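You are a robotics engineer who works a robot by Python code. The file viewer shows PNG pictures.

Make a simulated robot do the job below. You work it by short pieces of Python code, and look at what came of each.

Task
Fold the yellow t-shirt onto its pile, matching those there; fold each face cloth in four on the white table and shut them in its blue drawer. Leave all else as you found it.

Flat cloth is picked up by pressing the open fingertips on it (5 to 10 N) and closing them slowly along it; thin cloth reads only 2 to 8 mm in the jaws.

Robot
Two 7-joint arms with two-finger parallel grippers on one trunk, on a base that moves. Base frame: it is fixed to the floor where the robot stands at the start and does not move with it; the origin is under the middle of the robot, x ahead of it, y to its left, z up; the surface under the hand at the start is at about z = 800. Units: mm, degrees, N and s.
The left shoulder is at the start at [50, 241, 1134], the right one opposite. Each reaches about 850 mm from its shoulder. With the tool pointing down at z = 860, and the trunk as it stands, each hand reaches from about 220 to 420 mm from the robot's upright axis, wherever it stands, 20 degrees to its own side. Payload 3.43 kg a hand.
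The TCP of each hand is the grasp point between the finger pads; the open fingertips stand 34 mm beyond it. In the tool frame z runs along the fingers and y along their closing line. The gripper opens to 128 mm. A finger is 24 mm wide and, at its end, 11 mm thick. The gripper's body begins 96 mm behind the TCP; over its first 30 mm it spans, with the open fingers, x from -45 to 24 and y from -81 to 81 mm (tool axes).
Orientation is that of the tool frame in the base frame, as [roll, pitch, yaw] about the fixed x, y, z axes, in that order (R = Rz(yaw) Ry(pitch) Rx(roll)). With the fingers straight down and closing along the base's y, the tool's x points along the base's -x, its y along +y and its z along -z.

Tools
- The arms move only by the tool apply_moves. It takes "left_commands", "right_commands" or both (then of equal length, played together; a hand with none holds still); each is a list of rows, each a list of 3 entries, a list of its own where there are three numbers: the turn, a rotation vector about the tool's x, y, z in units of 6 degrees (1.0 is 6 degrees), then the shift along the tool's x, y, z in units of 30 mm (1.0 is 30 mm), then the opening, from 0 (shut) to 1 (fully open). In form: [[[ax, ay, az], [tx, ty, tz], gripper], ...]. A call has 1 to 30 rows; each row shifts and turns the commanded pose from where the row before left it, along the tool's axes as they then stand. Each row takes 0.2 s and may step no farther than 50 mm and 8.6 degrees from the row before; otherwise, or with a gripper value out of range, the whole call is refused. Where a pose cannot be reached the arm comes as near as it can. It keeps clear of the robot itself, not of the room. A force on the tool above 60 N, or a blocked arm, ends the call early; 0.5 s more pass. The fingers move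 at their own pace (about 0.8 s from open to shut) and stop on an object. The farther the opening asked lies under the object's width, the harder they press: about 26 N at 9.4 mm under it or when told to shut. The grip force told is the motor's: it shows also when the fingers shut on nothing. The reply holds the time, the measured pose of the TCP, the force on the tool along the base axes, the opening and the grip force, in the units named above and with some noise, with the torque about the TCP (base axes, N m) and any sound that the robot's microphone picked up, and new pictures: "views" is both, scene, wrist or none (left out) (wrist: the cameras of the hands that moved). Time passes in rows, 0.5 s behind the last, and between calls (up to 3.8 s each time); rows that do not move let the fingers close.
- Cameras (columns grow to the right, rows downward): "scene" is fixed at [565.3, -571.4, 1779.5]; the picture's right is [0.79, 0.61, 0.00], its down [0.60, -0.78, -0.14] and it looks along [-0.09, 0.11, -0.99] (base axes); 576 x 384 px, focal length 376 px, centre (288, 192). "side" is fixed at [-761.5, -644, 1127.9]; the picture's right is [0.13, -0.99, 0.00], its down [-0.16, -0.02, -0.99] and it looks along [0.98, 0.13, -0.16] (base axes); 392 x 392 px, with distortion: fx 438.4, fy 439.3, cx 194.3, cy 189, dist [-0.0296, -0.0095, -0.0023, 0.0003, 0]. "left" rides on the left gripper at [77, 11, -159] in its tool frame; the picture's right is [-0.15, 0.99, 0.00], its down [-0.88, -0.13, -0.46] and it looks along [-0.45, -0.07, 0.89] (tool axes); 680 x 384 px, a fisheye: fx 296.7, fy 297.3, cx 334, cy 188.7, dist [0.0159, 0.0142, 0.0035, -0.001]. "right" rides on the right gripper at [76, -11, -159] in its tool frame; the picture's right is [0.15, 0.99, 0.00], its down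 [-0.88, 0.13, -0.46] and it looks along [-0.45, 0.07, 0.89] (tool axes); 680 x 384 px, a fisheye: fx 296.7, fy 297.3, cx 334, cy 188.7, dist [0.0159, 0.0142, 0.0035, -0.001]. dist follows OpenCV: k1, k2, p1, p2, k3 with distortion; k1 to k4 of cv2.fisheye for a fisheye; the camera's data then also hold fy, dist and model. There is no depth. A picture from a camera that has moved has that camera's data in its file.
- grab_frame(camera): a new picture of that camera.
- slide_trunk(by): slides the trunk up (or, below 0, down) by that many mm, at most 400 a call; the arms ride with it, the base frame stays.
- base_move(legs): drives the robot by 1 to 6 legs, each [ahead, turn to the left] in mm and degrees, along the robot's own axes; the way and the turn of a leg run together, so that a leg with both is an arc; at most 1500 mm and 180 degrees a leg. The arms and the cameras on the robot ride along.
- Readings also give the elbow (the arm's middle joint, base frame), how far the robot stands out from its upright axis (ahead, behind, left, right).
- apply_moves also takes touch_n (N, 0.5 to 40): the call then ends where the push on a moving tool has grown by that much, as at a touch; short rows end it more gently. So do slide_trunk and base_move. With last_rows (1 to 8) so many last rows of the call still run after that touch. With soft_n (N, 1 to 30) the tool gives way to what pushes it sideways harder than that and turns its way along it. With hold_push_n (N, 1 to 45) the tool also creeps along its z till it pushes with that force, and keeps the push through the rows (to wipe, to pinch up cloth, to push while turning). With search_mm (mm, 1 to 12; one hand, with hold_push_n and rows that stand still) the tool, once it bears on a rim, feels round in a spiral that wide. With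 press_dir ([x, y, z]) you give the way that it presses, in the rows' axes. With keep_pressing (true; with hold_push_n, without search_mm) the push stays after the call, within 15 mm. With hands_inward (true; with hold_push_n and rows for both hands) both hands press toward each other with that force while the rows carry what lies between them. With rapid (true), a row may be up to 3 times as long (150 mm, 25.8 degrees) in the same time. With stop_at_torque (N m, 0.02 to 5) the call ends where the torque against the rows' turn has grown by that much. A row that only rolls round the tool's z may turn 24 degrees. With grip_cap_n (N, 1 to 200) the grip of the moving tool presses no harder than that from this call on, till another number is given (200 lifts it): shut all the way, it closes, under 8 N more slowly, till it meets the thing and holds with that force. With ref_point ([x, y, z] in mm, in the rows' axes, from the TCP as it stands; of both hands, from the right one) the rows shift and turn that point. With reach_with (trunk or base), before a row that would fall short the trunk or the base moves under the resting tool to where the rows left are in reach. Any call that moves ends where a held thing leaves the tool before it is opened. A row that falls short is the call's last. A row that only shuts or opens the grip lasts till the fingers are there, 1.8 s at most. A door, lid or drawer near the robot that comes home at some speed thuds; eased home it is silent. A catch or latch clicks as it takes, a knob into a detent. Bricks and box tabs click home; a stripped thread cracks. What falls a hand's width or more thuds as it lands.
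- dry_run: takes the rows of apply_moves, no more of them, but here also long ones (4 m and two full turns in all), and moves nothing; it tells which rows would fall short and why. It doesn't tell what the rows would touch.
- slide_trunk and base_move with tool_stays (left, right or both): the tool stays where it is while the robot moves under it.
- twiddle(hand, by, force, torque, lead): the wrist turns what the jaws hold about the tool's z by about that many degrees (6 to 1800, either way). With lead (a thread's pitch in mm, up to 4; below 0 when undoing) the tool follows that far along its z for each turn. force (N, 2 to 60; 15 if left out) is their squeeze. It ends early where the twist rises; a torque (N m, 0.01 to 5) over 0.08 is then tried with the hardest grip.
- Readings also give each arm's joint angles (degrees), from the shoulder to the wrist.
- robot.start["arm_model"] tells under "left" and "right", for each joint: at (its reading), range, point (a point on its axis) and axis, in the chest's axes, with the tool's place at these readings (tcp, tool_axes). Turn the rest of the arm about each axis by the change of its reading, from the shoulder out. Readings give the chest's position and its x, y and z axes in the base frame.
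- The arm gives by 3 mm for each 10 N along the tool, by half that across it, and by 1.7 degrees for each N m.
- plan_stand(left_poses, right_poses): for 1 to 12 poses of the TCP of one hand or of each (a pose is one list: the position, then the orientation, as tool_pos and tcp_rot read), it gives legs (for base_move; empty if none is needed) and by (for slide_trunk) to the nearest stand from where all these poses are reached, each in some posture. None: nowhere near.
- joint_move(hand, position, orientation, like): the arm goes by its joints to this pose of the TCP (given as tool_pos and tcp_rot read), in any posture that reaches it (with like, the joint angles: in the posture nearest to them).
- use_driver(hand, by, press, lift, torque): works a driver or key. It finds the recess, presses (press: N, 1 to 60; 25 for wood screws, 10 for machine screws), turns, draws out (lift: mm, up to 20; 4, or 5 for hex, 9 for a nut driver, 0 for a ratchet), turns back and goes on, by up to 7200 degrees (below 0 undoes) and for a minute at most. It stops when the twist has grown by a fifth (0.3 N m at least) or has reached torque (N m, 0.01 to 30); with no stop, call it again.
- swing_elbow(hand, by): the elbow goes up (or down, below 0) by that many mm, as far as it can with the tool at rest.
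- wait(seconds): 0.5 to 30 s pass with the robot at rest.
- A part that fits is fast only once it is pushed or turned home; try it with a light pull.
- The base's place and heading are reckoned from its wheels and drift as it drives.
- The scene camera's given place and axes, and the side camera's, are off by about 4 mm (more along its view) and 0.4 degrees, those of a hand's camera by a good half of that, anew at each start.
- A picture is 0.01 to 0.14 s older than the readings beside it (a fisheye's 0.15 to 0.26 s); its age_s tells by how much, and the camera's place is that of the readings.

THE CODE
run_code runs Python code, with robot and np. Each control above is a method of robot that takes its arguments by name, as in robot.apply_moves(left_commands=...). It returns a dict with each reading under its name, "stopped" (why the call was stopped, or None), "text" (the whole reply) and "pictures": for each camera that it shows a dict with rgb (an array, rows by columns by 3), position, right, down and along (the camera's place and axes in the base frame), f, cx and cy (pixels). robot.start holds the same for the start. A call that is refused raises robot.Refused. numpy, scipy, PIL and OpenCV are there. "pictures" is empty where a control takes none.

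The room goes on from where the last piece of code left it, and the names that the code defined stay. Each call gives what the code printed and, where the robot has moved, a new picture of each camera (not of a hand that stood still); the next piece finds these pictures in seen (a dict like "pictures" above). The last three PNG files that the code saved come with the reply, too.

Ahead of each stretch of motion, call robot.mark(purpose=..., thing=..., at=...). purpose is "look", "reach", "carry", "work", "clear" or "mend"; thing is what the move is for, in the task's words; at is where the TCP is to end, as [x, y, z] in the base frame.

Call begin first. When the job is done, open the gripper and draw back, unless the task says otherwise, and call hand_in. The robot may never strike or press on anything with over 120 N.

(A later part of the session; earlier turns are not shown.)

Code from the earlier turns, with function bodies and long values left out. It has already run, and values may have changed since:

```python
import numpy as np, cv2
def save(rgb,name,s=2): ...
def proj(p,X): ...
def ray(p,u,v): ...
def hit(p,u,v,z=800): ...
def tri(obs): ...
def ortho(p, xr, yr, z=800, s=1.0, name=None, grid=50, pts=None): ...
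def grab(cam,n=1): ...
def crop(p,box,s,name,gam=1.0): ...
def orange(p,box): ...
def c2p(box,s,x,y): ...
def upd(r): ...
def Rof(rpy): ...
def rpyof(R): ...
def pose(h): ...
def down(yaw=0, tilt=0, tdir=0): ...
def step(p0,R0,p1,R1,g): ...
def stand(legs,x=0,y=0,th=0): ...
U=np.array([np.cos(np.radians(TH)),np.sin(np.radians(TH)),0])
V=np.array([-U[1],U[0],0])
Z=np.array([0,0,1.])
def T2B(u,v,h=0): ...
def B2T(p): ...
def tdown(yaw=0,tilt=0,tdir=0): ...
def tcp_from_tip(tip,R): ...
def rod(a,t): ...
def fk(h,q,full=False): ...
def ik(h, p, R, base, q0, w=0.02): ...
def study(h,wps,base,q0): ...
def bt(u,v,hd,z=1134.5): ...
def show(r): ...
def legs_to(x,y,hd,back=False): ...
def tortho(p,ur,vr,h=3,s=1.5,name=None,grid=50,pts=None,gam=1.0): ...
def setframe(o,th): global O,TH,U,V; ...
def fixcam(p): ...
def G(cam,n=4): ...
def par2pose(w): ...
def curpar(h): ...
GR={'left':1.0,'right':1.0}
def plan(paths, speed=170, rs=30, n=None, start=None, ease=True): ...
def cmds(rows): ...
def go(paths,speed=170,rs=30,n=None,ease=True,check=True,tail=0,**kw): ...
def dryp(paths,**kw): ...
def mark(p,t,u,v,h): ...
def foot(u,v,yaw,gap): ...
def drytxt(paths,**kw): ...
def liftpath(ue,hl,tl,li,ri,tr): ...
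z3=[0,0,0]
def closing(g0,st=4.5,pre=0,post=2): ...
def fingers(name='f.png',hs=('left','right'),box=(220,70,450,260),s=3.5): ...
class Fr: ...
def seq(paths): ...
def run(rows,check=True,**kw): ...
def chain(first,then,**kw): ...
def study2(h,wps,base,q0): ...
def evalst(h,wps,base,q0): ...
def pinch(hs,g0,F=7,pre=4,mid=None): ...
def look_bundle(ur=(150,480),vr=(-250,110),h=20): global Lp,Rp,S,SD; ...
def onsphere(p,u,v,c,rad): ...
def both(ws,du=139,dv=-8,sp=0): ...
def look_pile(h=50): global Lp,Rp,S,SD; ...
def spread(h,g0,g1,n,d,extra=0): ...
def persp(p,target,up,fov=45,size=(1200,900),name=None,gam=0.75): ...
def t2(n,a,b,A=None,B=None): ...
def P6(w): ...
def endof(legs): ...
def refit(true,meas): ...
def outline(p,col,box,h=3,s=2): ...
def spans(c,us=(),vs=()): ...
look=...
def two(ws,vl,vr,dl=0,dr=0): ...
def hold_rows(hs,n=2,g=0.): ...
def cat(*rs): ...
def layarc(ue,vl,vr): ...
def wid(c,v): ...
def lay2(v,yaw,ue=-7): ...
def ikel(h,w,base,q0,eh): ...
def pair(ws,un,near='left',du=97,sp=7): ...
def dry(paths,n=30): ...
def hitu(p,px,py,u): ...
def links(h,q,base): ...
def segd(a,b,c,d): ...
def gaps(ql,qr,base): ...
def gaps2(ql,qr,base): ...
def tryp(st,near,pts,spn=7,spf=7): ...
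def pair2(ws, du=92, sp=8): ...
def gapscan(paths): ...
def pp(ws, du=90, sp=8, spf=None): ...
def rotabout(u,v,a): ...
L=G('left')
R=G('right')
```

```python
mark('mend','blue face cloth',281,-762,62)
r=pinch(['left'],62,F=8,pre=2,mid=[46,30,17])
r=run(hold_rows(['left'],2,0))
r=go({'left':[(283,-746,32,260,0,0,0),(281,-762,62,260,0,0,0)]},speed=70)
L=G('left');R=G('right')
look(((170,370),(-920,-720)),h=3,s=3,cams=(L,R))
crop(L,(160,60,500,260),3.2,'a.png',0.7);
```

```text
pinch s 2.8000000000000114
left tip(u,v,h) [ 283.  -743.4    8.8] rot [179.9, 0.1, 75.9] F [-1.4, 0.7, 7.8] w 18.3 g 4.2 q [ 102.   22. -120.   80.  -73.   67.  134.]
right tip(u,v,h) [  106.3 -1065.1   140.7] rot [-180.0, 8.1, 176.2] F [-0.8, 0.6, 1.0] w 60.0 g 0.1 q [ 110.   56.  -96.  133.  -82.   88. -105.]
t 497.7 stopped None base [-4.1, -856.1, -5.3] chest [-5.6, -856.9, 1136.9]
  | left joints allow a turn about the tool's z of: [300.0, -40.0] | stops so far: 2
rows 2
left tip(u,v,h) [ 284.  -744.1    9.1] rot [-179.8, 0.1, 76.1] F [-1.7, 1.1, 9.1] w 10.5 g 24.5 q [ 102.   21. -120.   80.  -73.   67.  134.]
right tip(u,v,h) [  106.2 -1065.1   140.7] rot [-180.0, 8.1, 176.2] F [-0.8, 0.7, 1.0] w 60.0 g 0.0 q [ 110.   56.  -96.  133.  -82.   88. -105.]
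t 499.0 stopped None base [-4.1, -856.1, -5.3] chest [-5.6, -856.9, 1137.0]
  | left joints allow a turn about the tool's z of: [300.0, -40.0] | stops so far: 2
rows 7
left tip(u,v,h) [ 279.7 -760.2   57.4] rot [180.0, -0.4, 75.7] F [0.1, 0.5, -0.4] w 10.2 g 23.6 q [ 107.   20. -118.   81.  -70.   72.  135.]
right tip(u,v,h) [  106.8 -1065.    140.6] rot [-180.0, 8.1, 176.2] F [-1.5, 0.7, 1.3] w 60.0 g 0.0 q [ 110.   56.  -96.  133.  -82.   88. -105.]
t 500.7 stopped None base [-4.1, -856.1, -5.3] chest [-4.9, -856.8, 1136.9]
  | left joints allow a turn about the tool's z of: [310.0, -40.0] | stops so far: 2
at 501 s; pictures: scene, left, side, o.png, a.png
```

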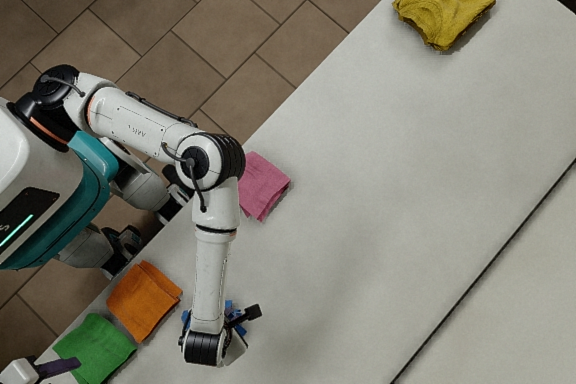

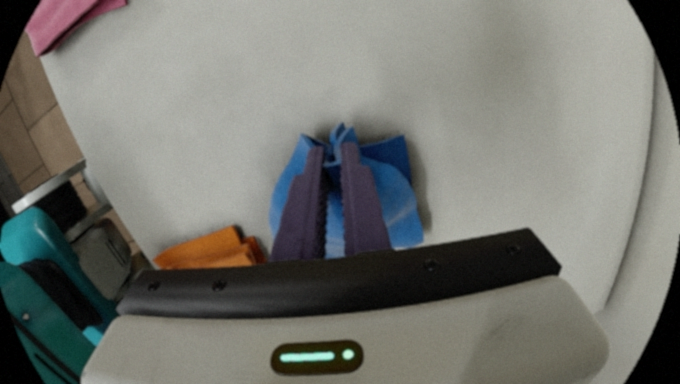

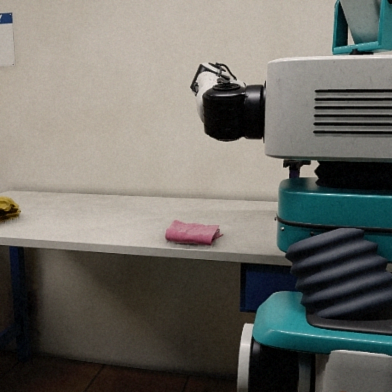

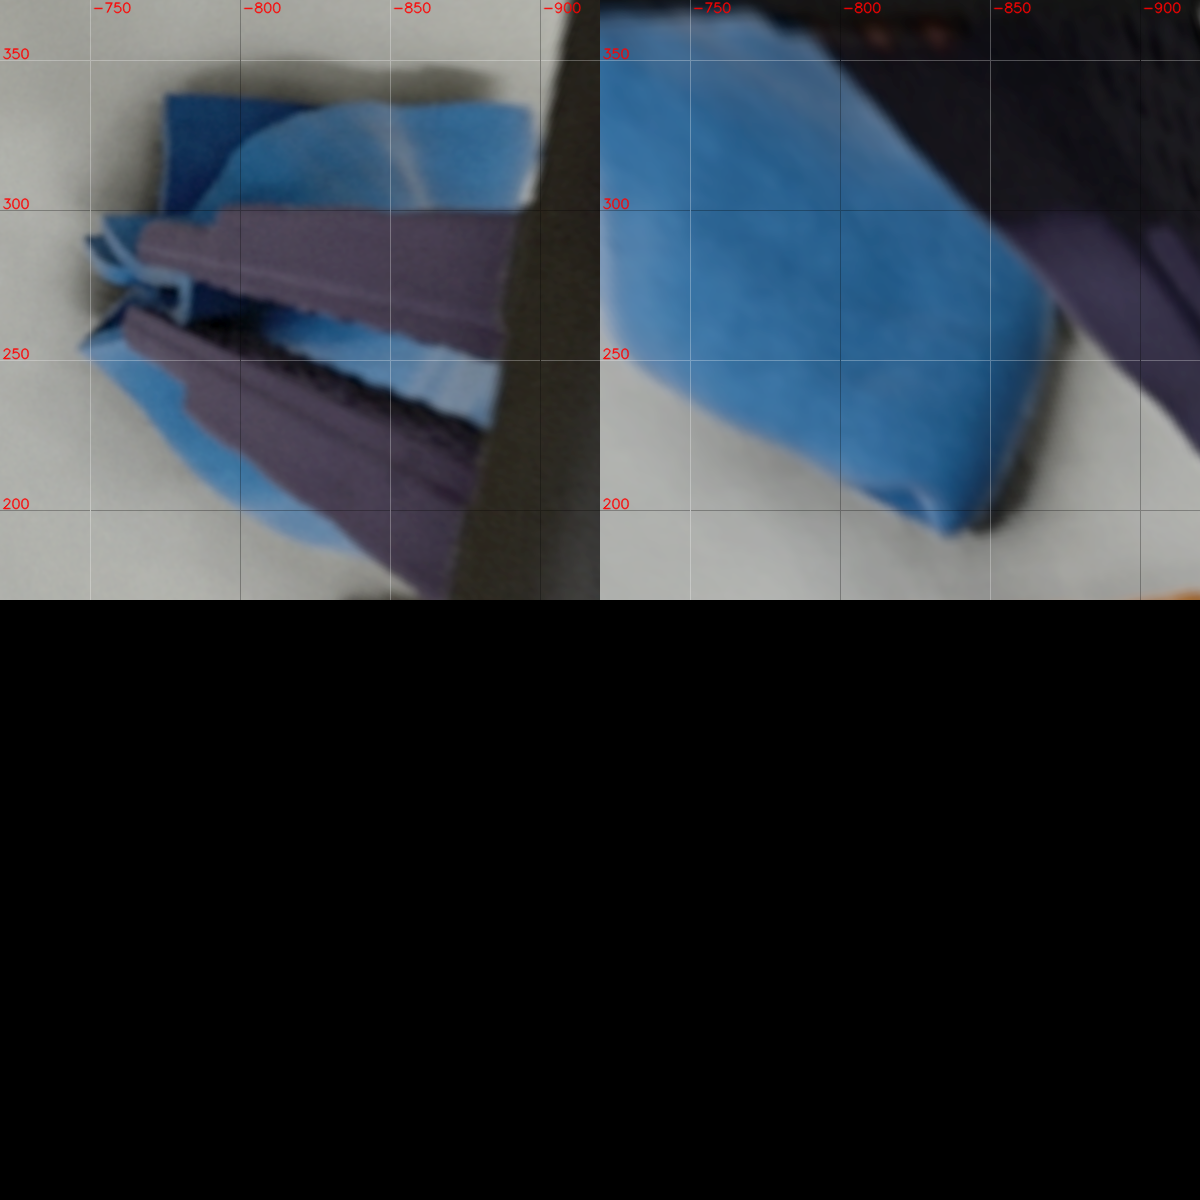

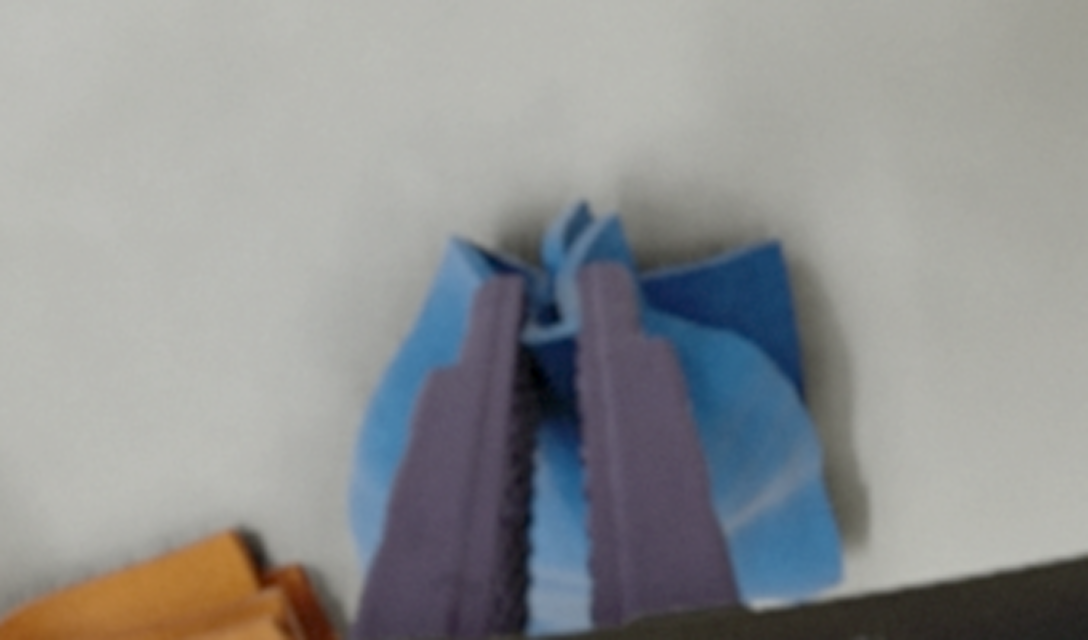

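```python
mark('mend','blue face cloth',276,-805,100)
r=go({'left':[(279,-780,82,260,0,0,0),(276,-805,100,260,0,0,0)]},speed=60)
L=G('left');R=G('right');S=G('scene')
look(((170,370),(-920,-720)),h=3,s=3,cams=(L,R,S))
crop(L,(160,30,500,260),3.2,'a.png',0.7)
persp(R,T2B(260,-820,45),Z,fov=32,size=(1100,800),name='b.png',gam=0.6);
```

```text
rows 8
left tip(u,v,h) [ 276.4 -805.3   99.7] rot [179.9, 0.3, 75.7] F [-0.3, -0.5, -1.4] w 10.2 g 23.2 q [ 109.   14. -114.   77.  -67.   76.  137.]
right tip(u,v,h) [  106.9 -1065.    140.5] rot [-180.0, 8.1, 176.2] F [-1.5, 0.8, 1.3] w 60.0 g 0.1 q [ 110.   56.  -96.  133.  -82.   88. -105.]
t 502.8 stopped None base [-4.1, -856.1, -5.3] chest [-4.9, -856.8, 1136.9]
  | left joints allow a turn about the tool's z of: [310.0, -50.0] | stops so far: 2
at 503 s; pictures: scene, left, side, o.png, a.png, b.png
```

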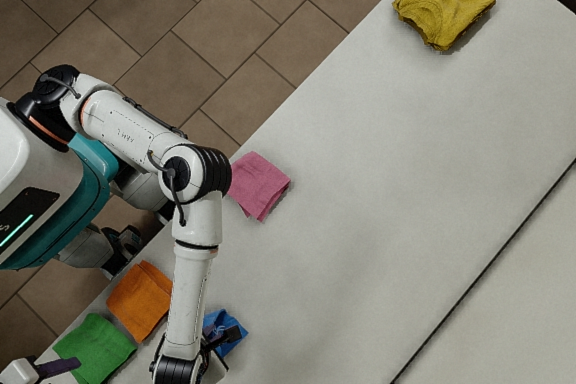

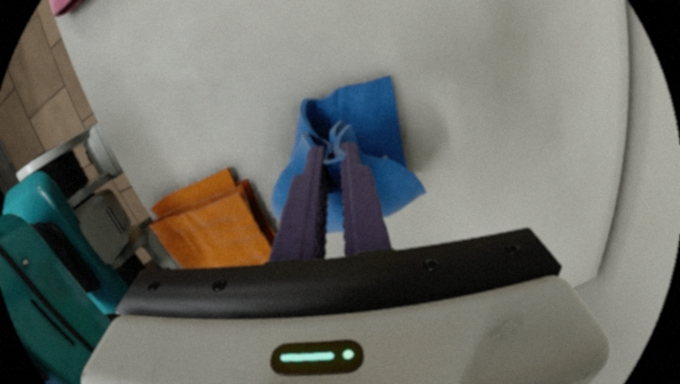

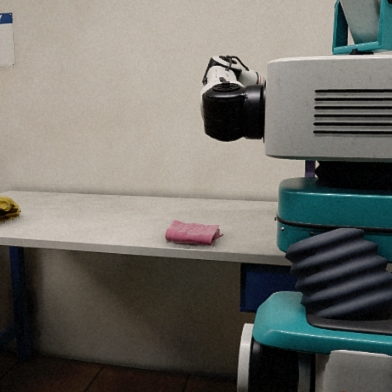

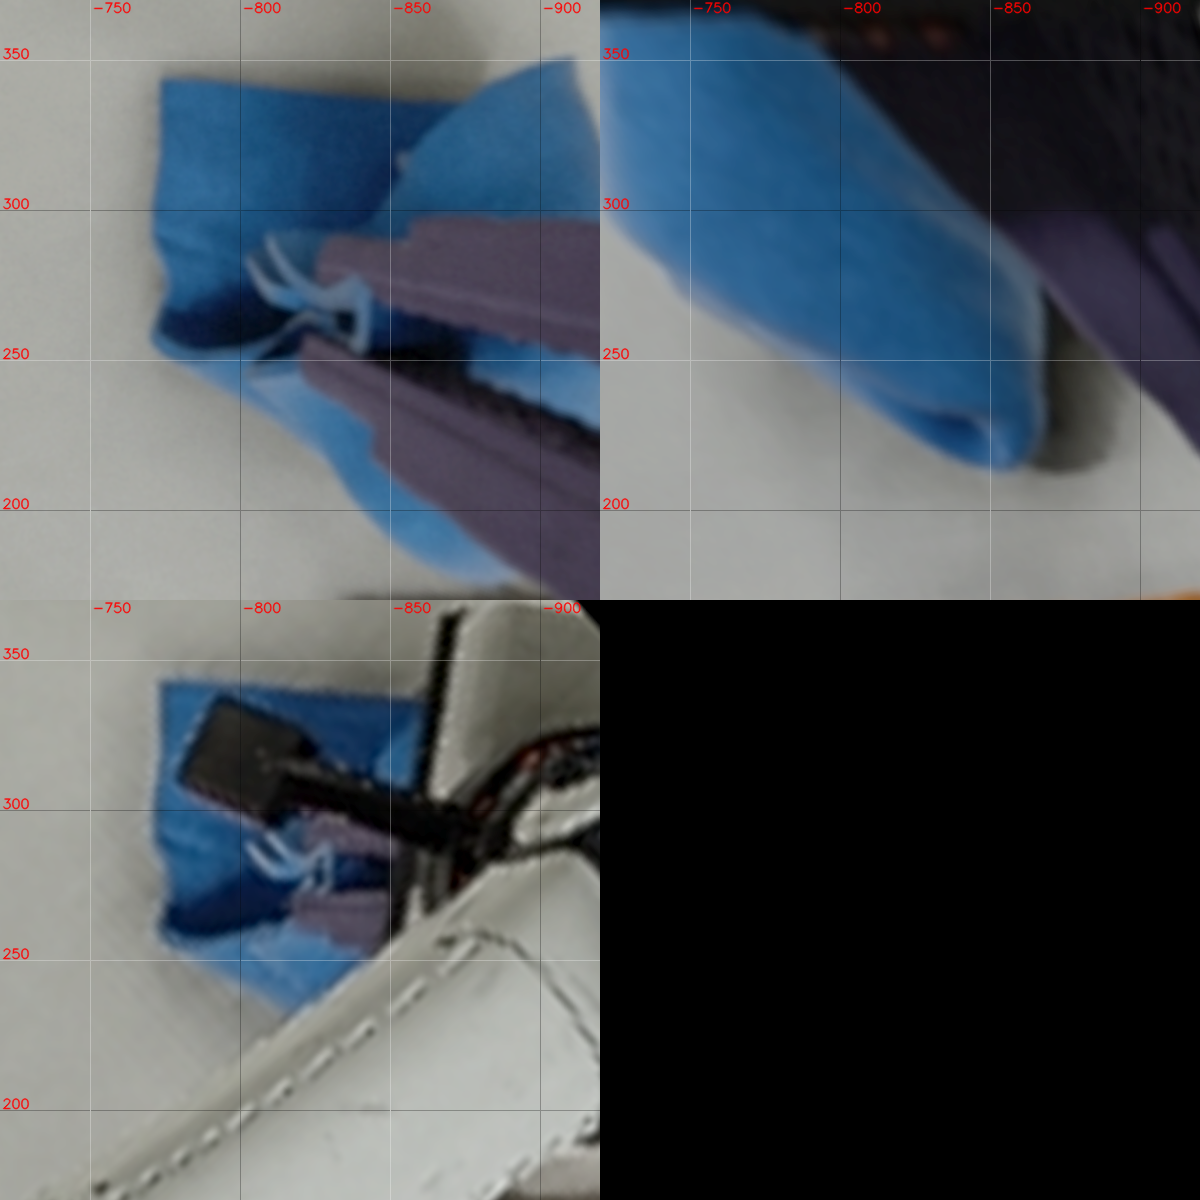

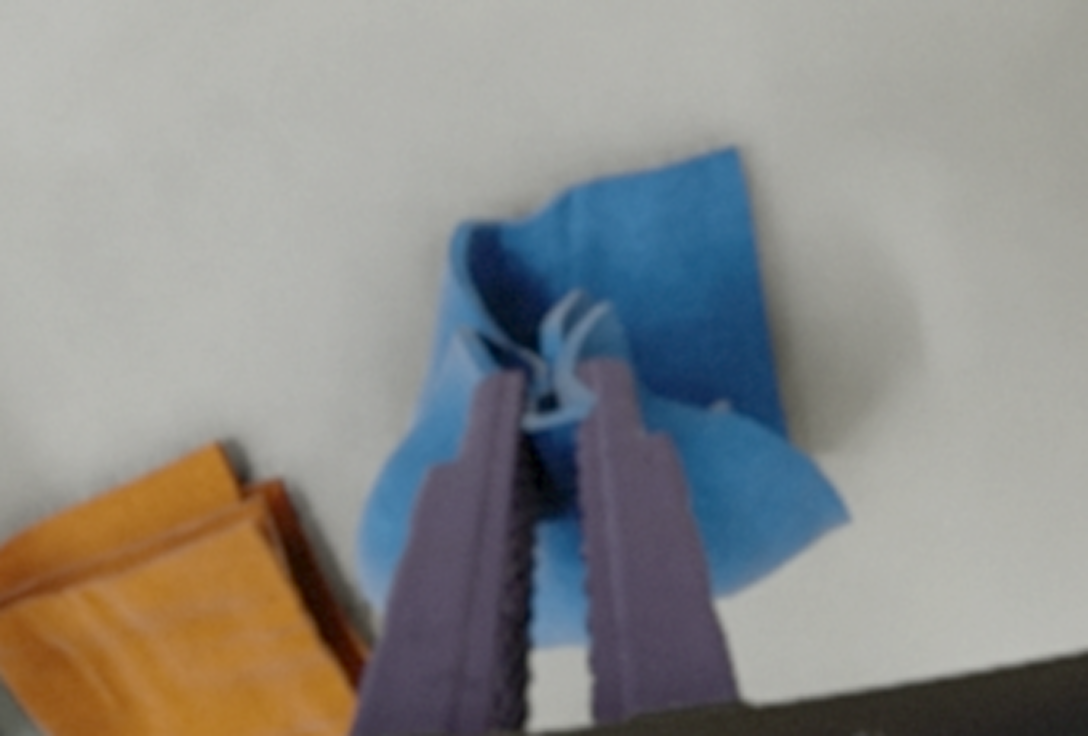

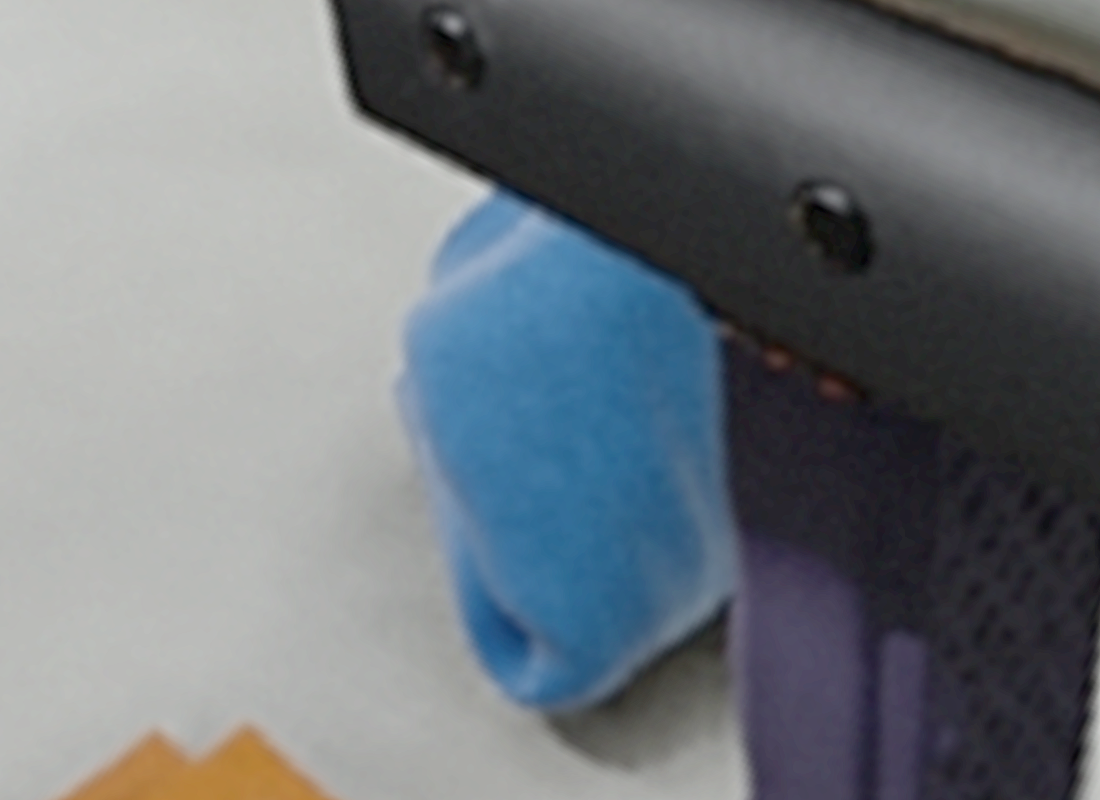

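```python
L=G('left',16);S=G('scene',16)
persp(L,T2B(285,-800,45),V*1.0+0*Z,fov=34,size=(1200,1000),name='a.png',gam=0.5)
persp(S,T2B(290,-810,30),V,fov=11,size=(1100,1000),name='b.png',gam=0.5)
print(np.round(B2T(np.array(S['position']))),np.round(B2T(np.array(L['position']))))
```

```text
[ 273. -550.  980.] [ 301. -731.  293.]
at 503 s; pictures: a.png, b.png
```

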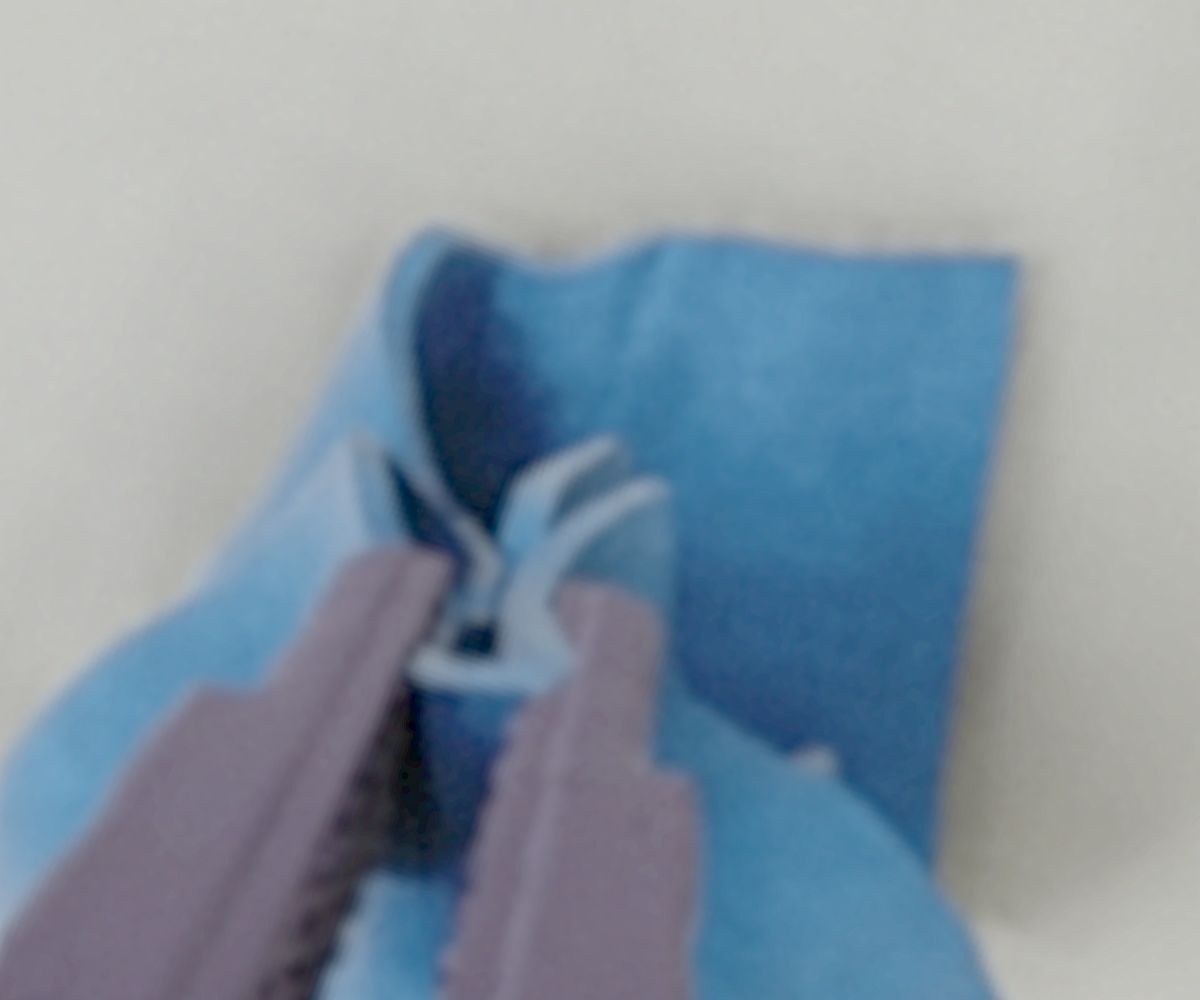

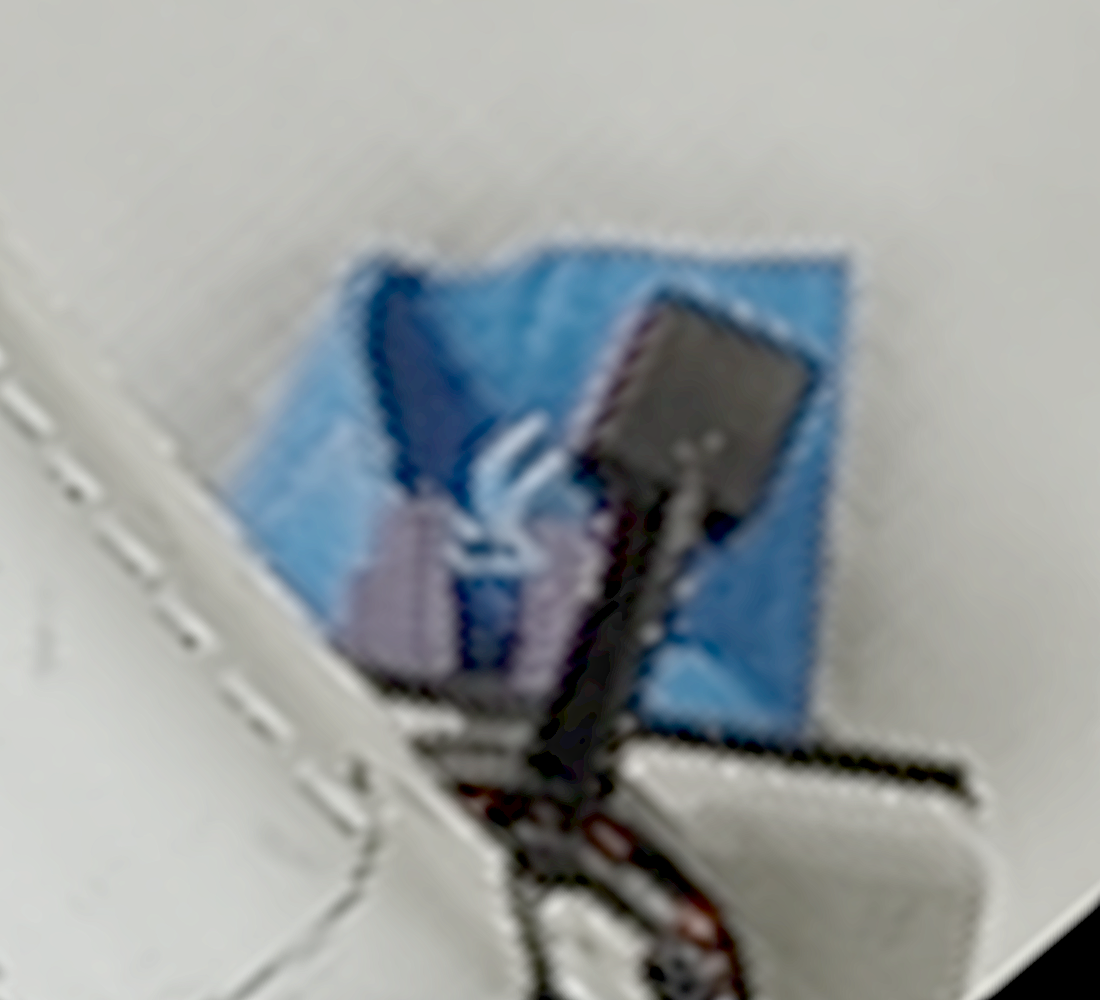

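```python
mark('mend','blue face cloth',277,-742,9)
r=go({'left':[(272,-768,70,261,0,0,0),(268,-747,36,263,0,0,0),(276,-742,12,264,0,0,0)]},speed=80)
L=G('left'); crop(L,(160,60,500,260),3.2,'a.png',0.7)
def spread(hs,gs,F=5):
    rows={h:[[z3,z3,float(g/128)] for g in (gs[h] if isinstance(gs,dict) else gs)] for h in hs}
    r=upd(robot.apply_moves(**cmds(rows),hold_push_n=F))
    for h in hs: GR[h]=rows[h][-1][2]
    show(r); return r
r=spread(['left'],[0,0,22,36,50,62],F=5)
L=G('left');R=G('right')
look(((170,370),(-910,-710)),h=8,s=3,cams=(L,R))
crop(L,(160,60,500,260),3.2,'b.png',0.7);
```

```text
rows 10
left tip(u,v,h) [ 275.  -741.9   13.2] rot [-179.8, 0.0, 80.2] F [-0.9, 0.1, 3.4] w 10.2 g 22.8 q [ 103.   23. -120.   83.  -74.   68.  139.]
right tip(u,v,h) [  106.7 -1065.1   140.5] rot [-180.0, 8.1, 176.2] F [-1.5, 0.8, 1.3] w 60.0 g 0.1 q [ 110.   56.  -96.  133.  -82.   88. -105.]
t 505.3 stopped None base [-4.1, -856.1, -5.3] chest [-5.1, -856.9, 1136.9]
  | left joints allow a turn about the tool's z of: [310.0, -40.0] | stops so far: 2
left tip(u,v,h) [ 275.  -742.2    9.8] rot [180.0, 0.2, 80.2] F [-0.6, 0.4, 4.7] w 61.8 g 0.1 q [ 103.   23. -120.   83.  -74.   67.  140.]
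right tip(u,v,h) [  106.6 -1065.    140.6] rot [-180.0, 8.1, 176.2] F [-1.6, 0.8, 1.3] w 60.0 g 0.1 q [ 110.   56.  -96.  133.  -82.   88. -105.]
t 510.1 stopped None base [-4.1, -856.1, -5.3] chest [-5.2, -856.8, 1136.9]
  | left joints allow a turn about the tool's z of: [310.0, -30.0] | stops so far: 2
at 510 s; pictures: scene, left, side, a.png, o.png, b.png
```

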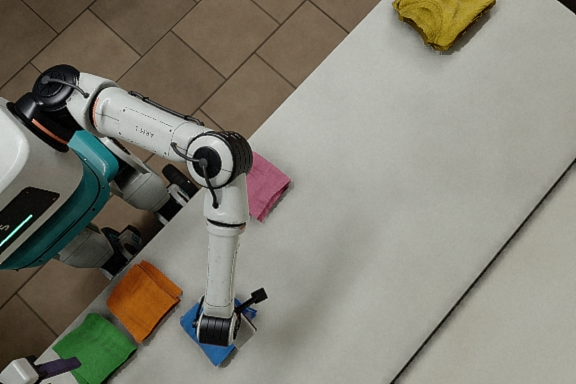

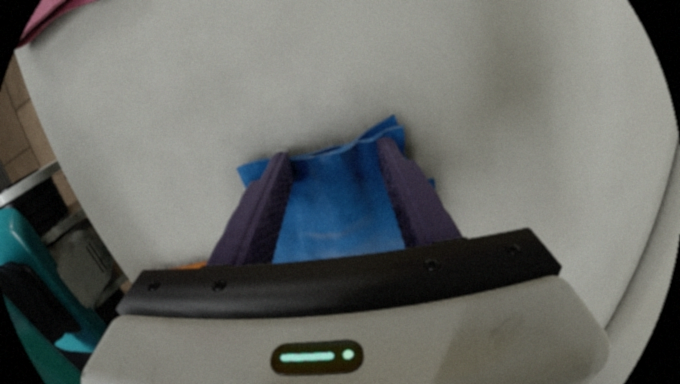

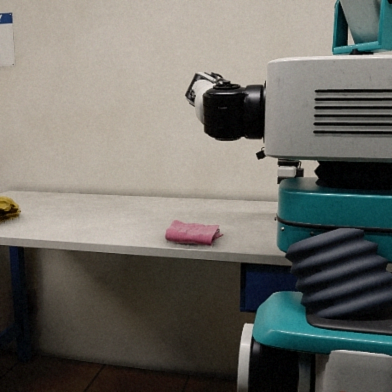

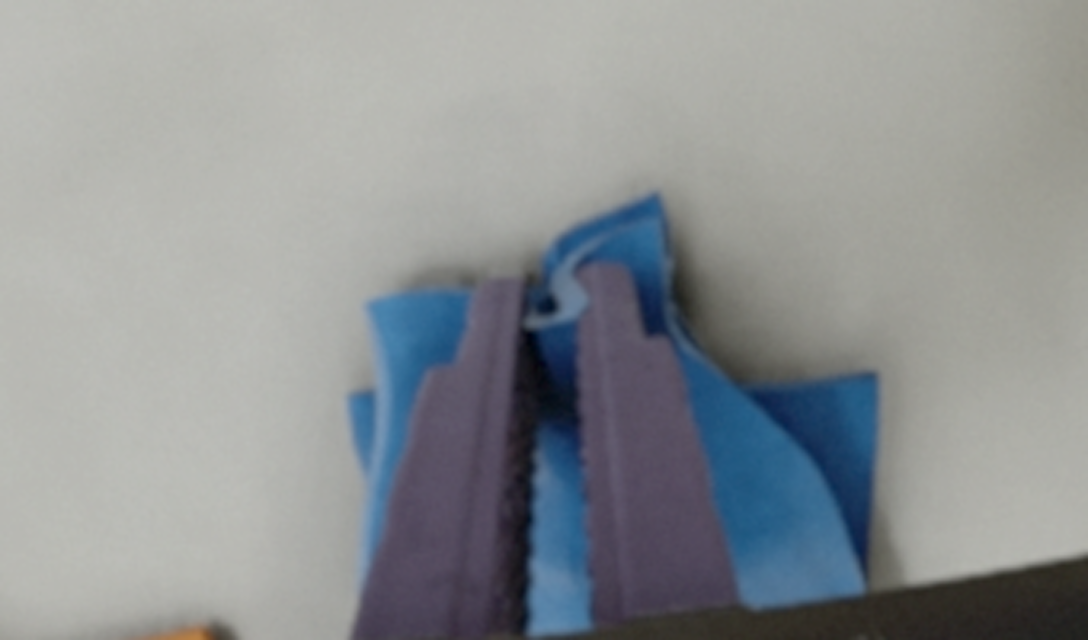

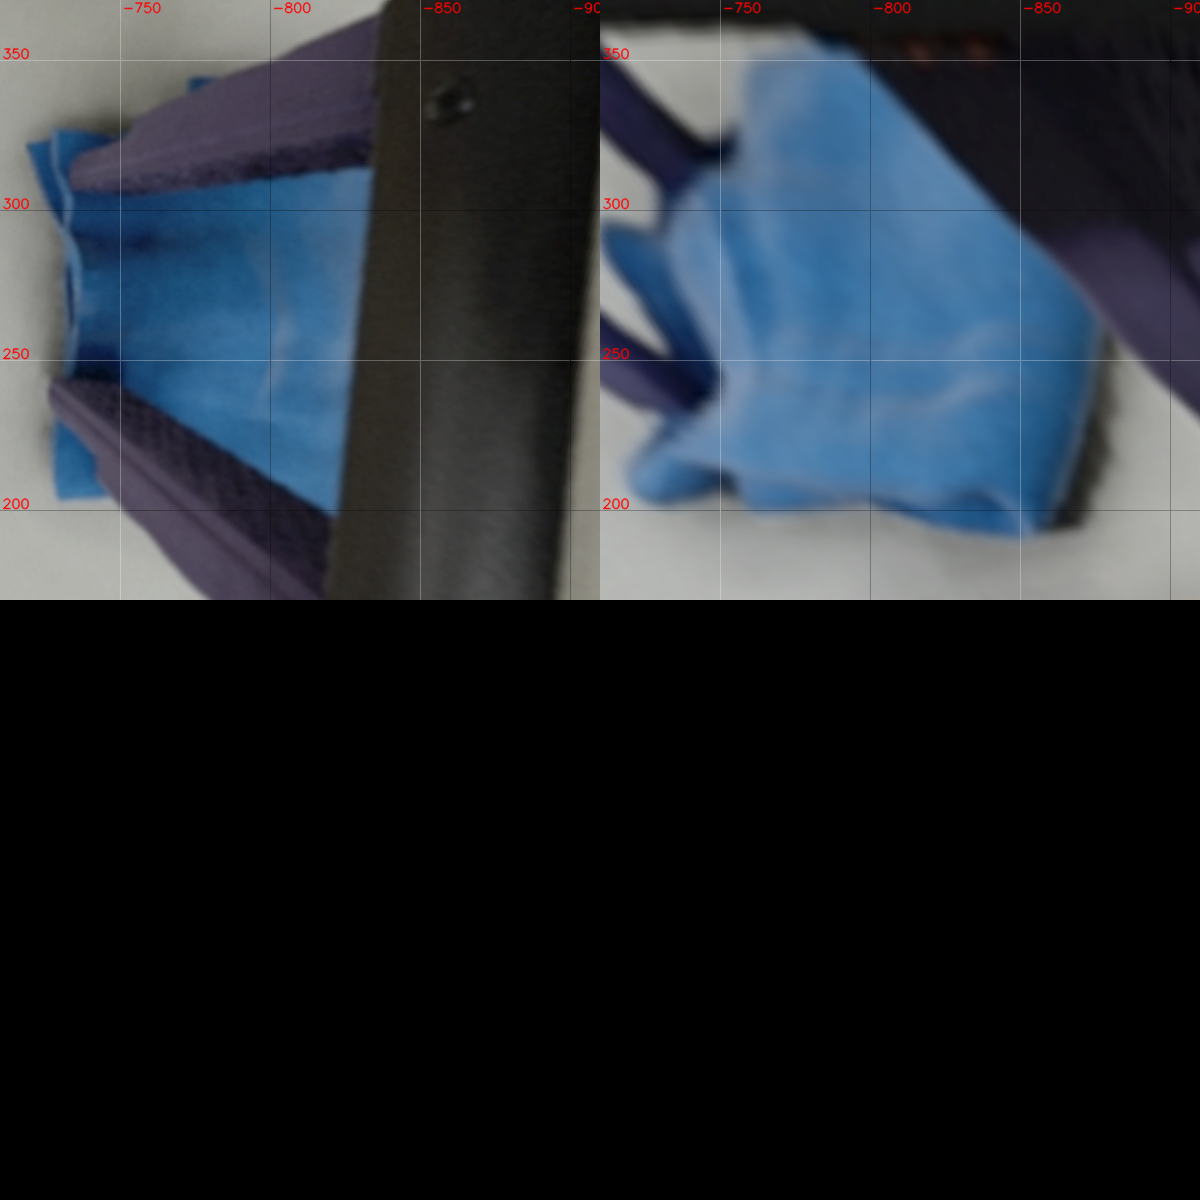

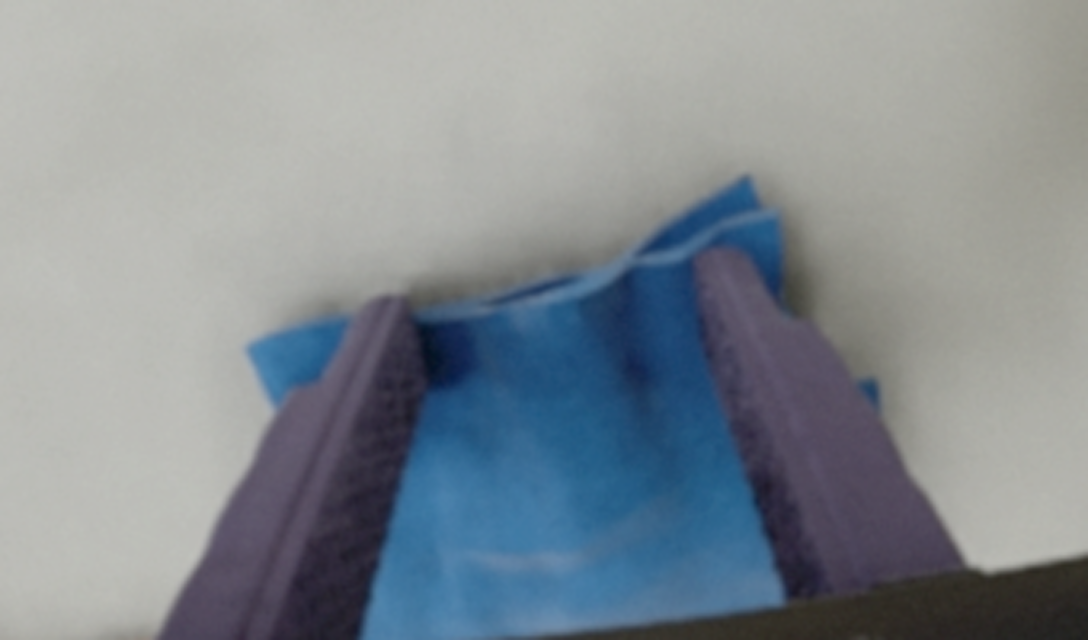

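```python
r=go({'left':[(275,-742,30,264,0,0,62),(276,-738,58,264,0,0,56)]},speed=90)
L=G('left',8);R=G('right',8)
look(((170,370),(-900,-700)),h=6,s=3,cams=(L,R))
persp(L,T2B(275,-760,10),V,fov=44,size=(1200,800),name='a.png',gam=0.55)
persp(R,T2B(250,-790,15),Z,fov=28,size=(1100,800),name='b.png',gam=0.6);
```

```text
rows 5
left tip(u,v,h) [ 275.8 -737.6   57. ] rot [-179.8, -0.4, 80.2] F [0.0, 1.3, 0.6] w 57.9 g 0.1 q [ 107.   24. -118.   84.  -71.   72.  139.]
right tip(u,v,h) [  106.8 -1065.    140.5] rot [-180.0, 8.1, 176.2] F [-1.5, 0.8, 1.3] w 60.0 g 0.0 q [ 110.   56.  -96.  133.  -82.   88. -105.]
t 511.4 stopped None base [-4.1, -856.1, -5.3] chest [-4.9, -856.8, 1136.9]
  | left joints allow a turn about the tool's z of: [310.0, -40.0] | stops so far: 2
at 511 s; pictures: scene, left, side, o.png, a.png, b.png
```

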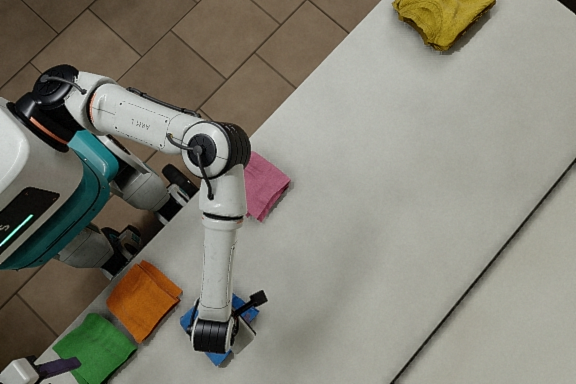

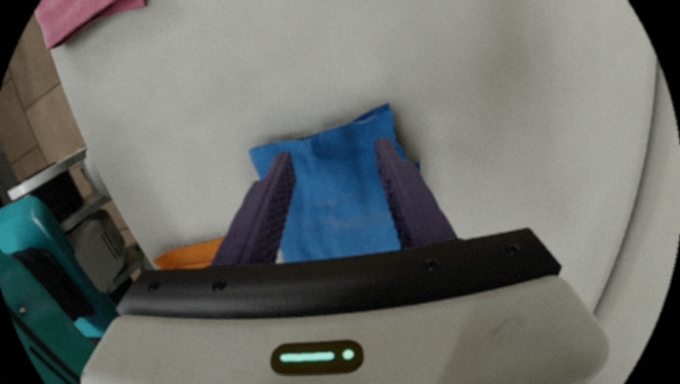

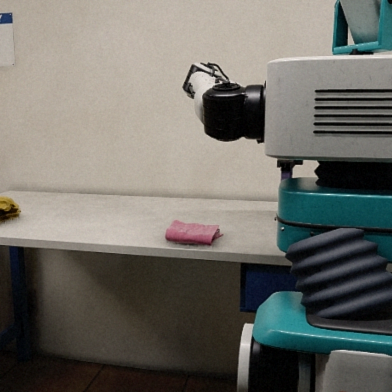

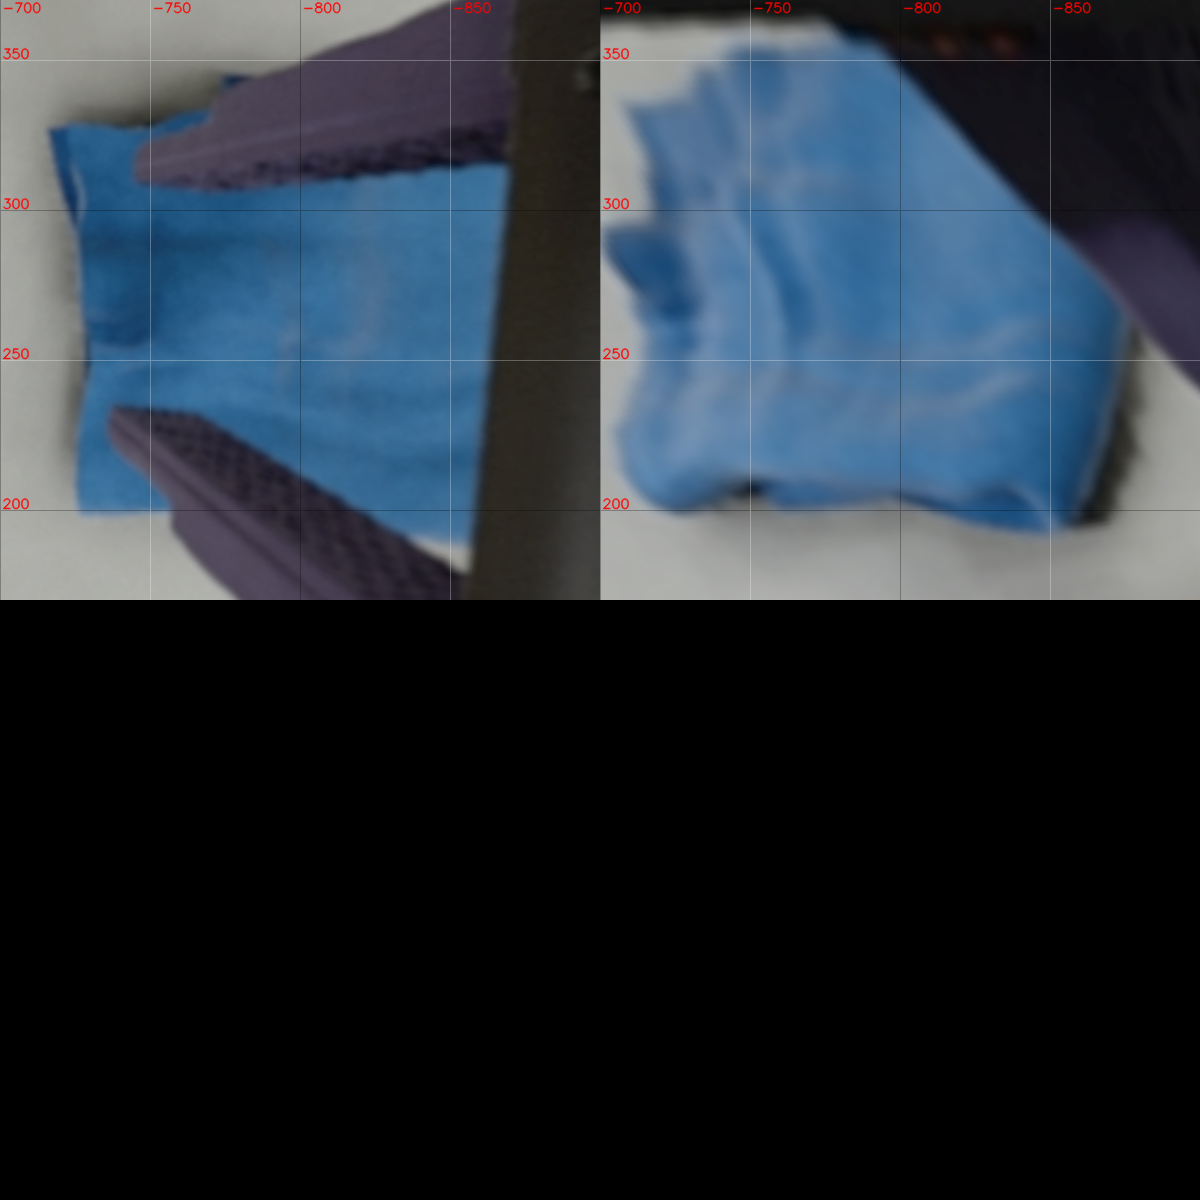

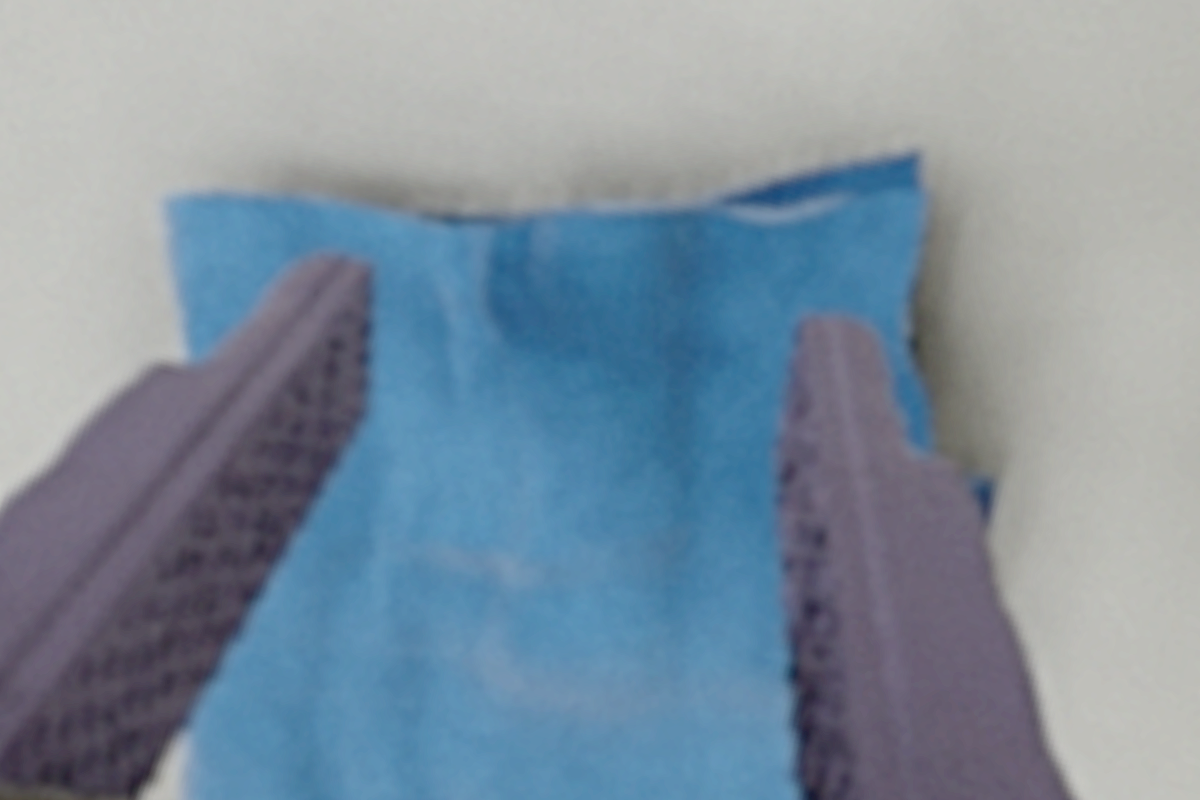

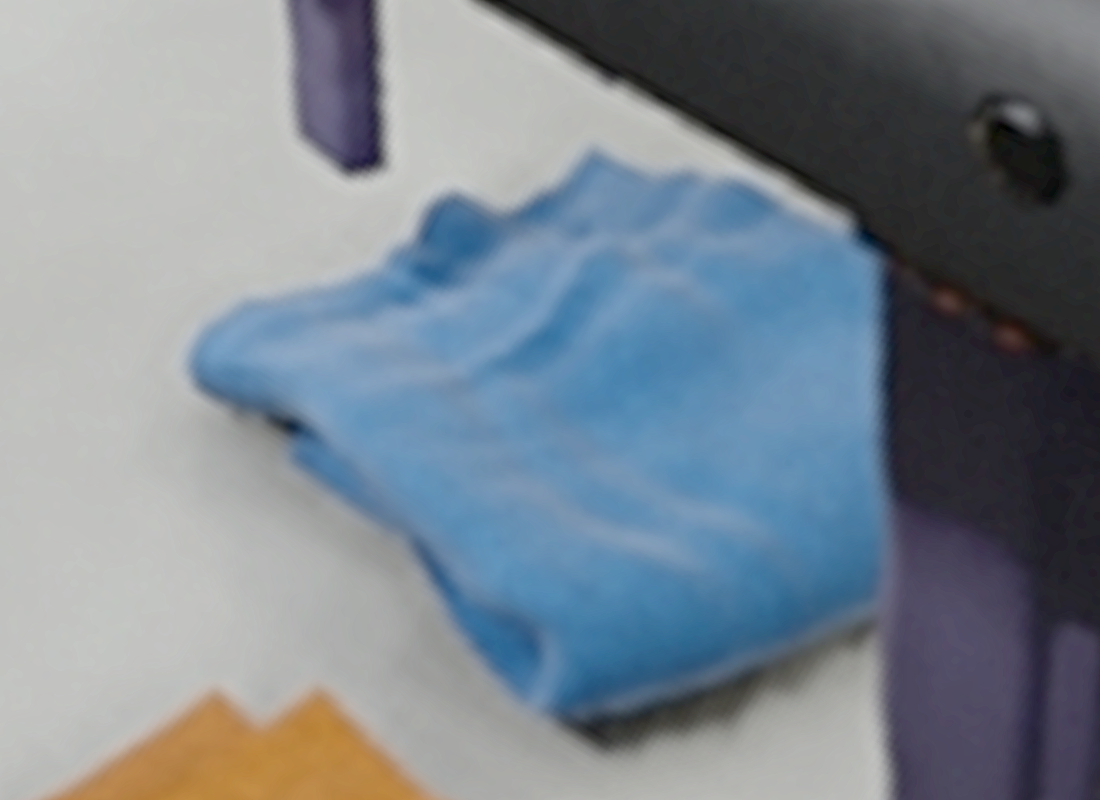

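```python
mark('mend','blue face cloth',271,-730,7)
r=go({'left':[(272,-731,34,269,0,0,56),(271,-730,8,270,0,0,56)]},speed=80)
r=spread(['left'],[56,56],F=8)
L=G('left');crop(L,(160,60,500,260),3.2,'b.png',0.7);
```

```text
rows 6
left tip(u,v,h) [ 271.8 -730.5    8.6] rot [179.7, 0.2, 85.8] F [-0.9, 1.4, 1.1] w 55.8 g 0.0 q [ 103.   25. -120.   85.  -75.   66.  145.]
right tip(u,v,h) [  106.7 -1065.1   140.5] rot [-180.0, 8.1, 176.2] F [-1.6, 0.8, 1.3] w 60.0 g 0.1 q [ 110.   56.  -96.  133.  -82.   88. -105.]
t 513.2 stopped None base [-4.1, -856.1, -5.3] chest [-5.1, -856.9, 1136.9]
  | left joints allow a turn about the tool's z of: [310.0, -30.0] | stops so far: 2
left tip(u,v,h) [ 271.9 -730.8    6.9] rot [179.7, 0.2, 85.8] F [-1.9, 2.1, 6.9] w 55.8 g 0.1 q [ 103.   25. -121.   85.  -75.   66.  145.]
right tip(u,v,h) [  106.4 -1065.    140.7] rot [-180.0, 8.1, 176.2] F [-1.5, 0.9, 1.3] w 60.0 g 0.0 q [ 110.   56.  -96.  133.  -82.   88. -105.]
t 513.9 stopped None base [-4.2, -856.1, -5.3] chest [-5.6, -856.8, 1137.0]
  | left joints allow a turn about the tool's z of: [310.0, -30.0] | stops so far: 2
at 514 s; pictures: scene, left, side, b.png
```

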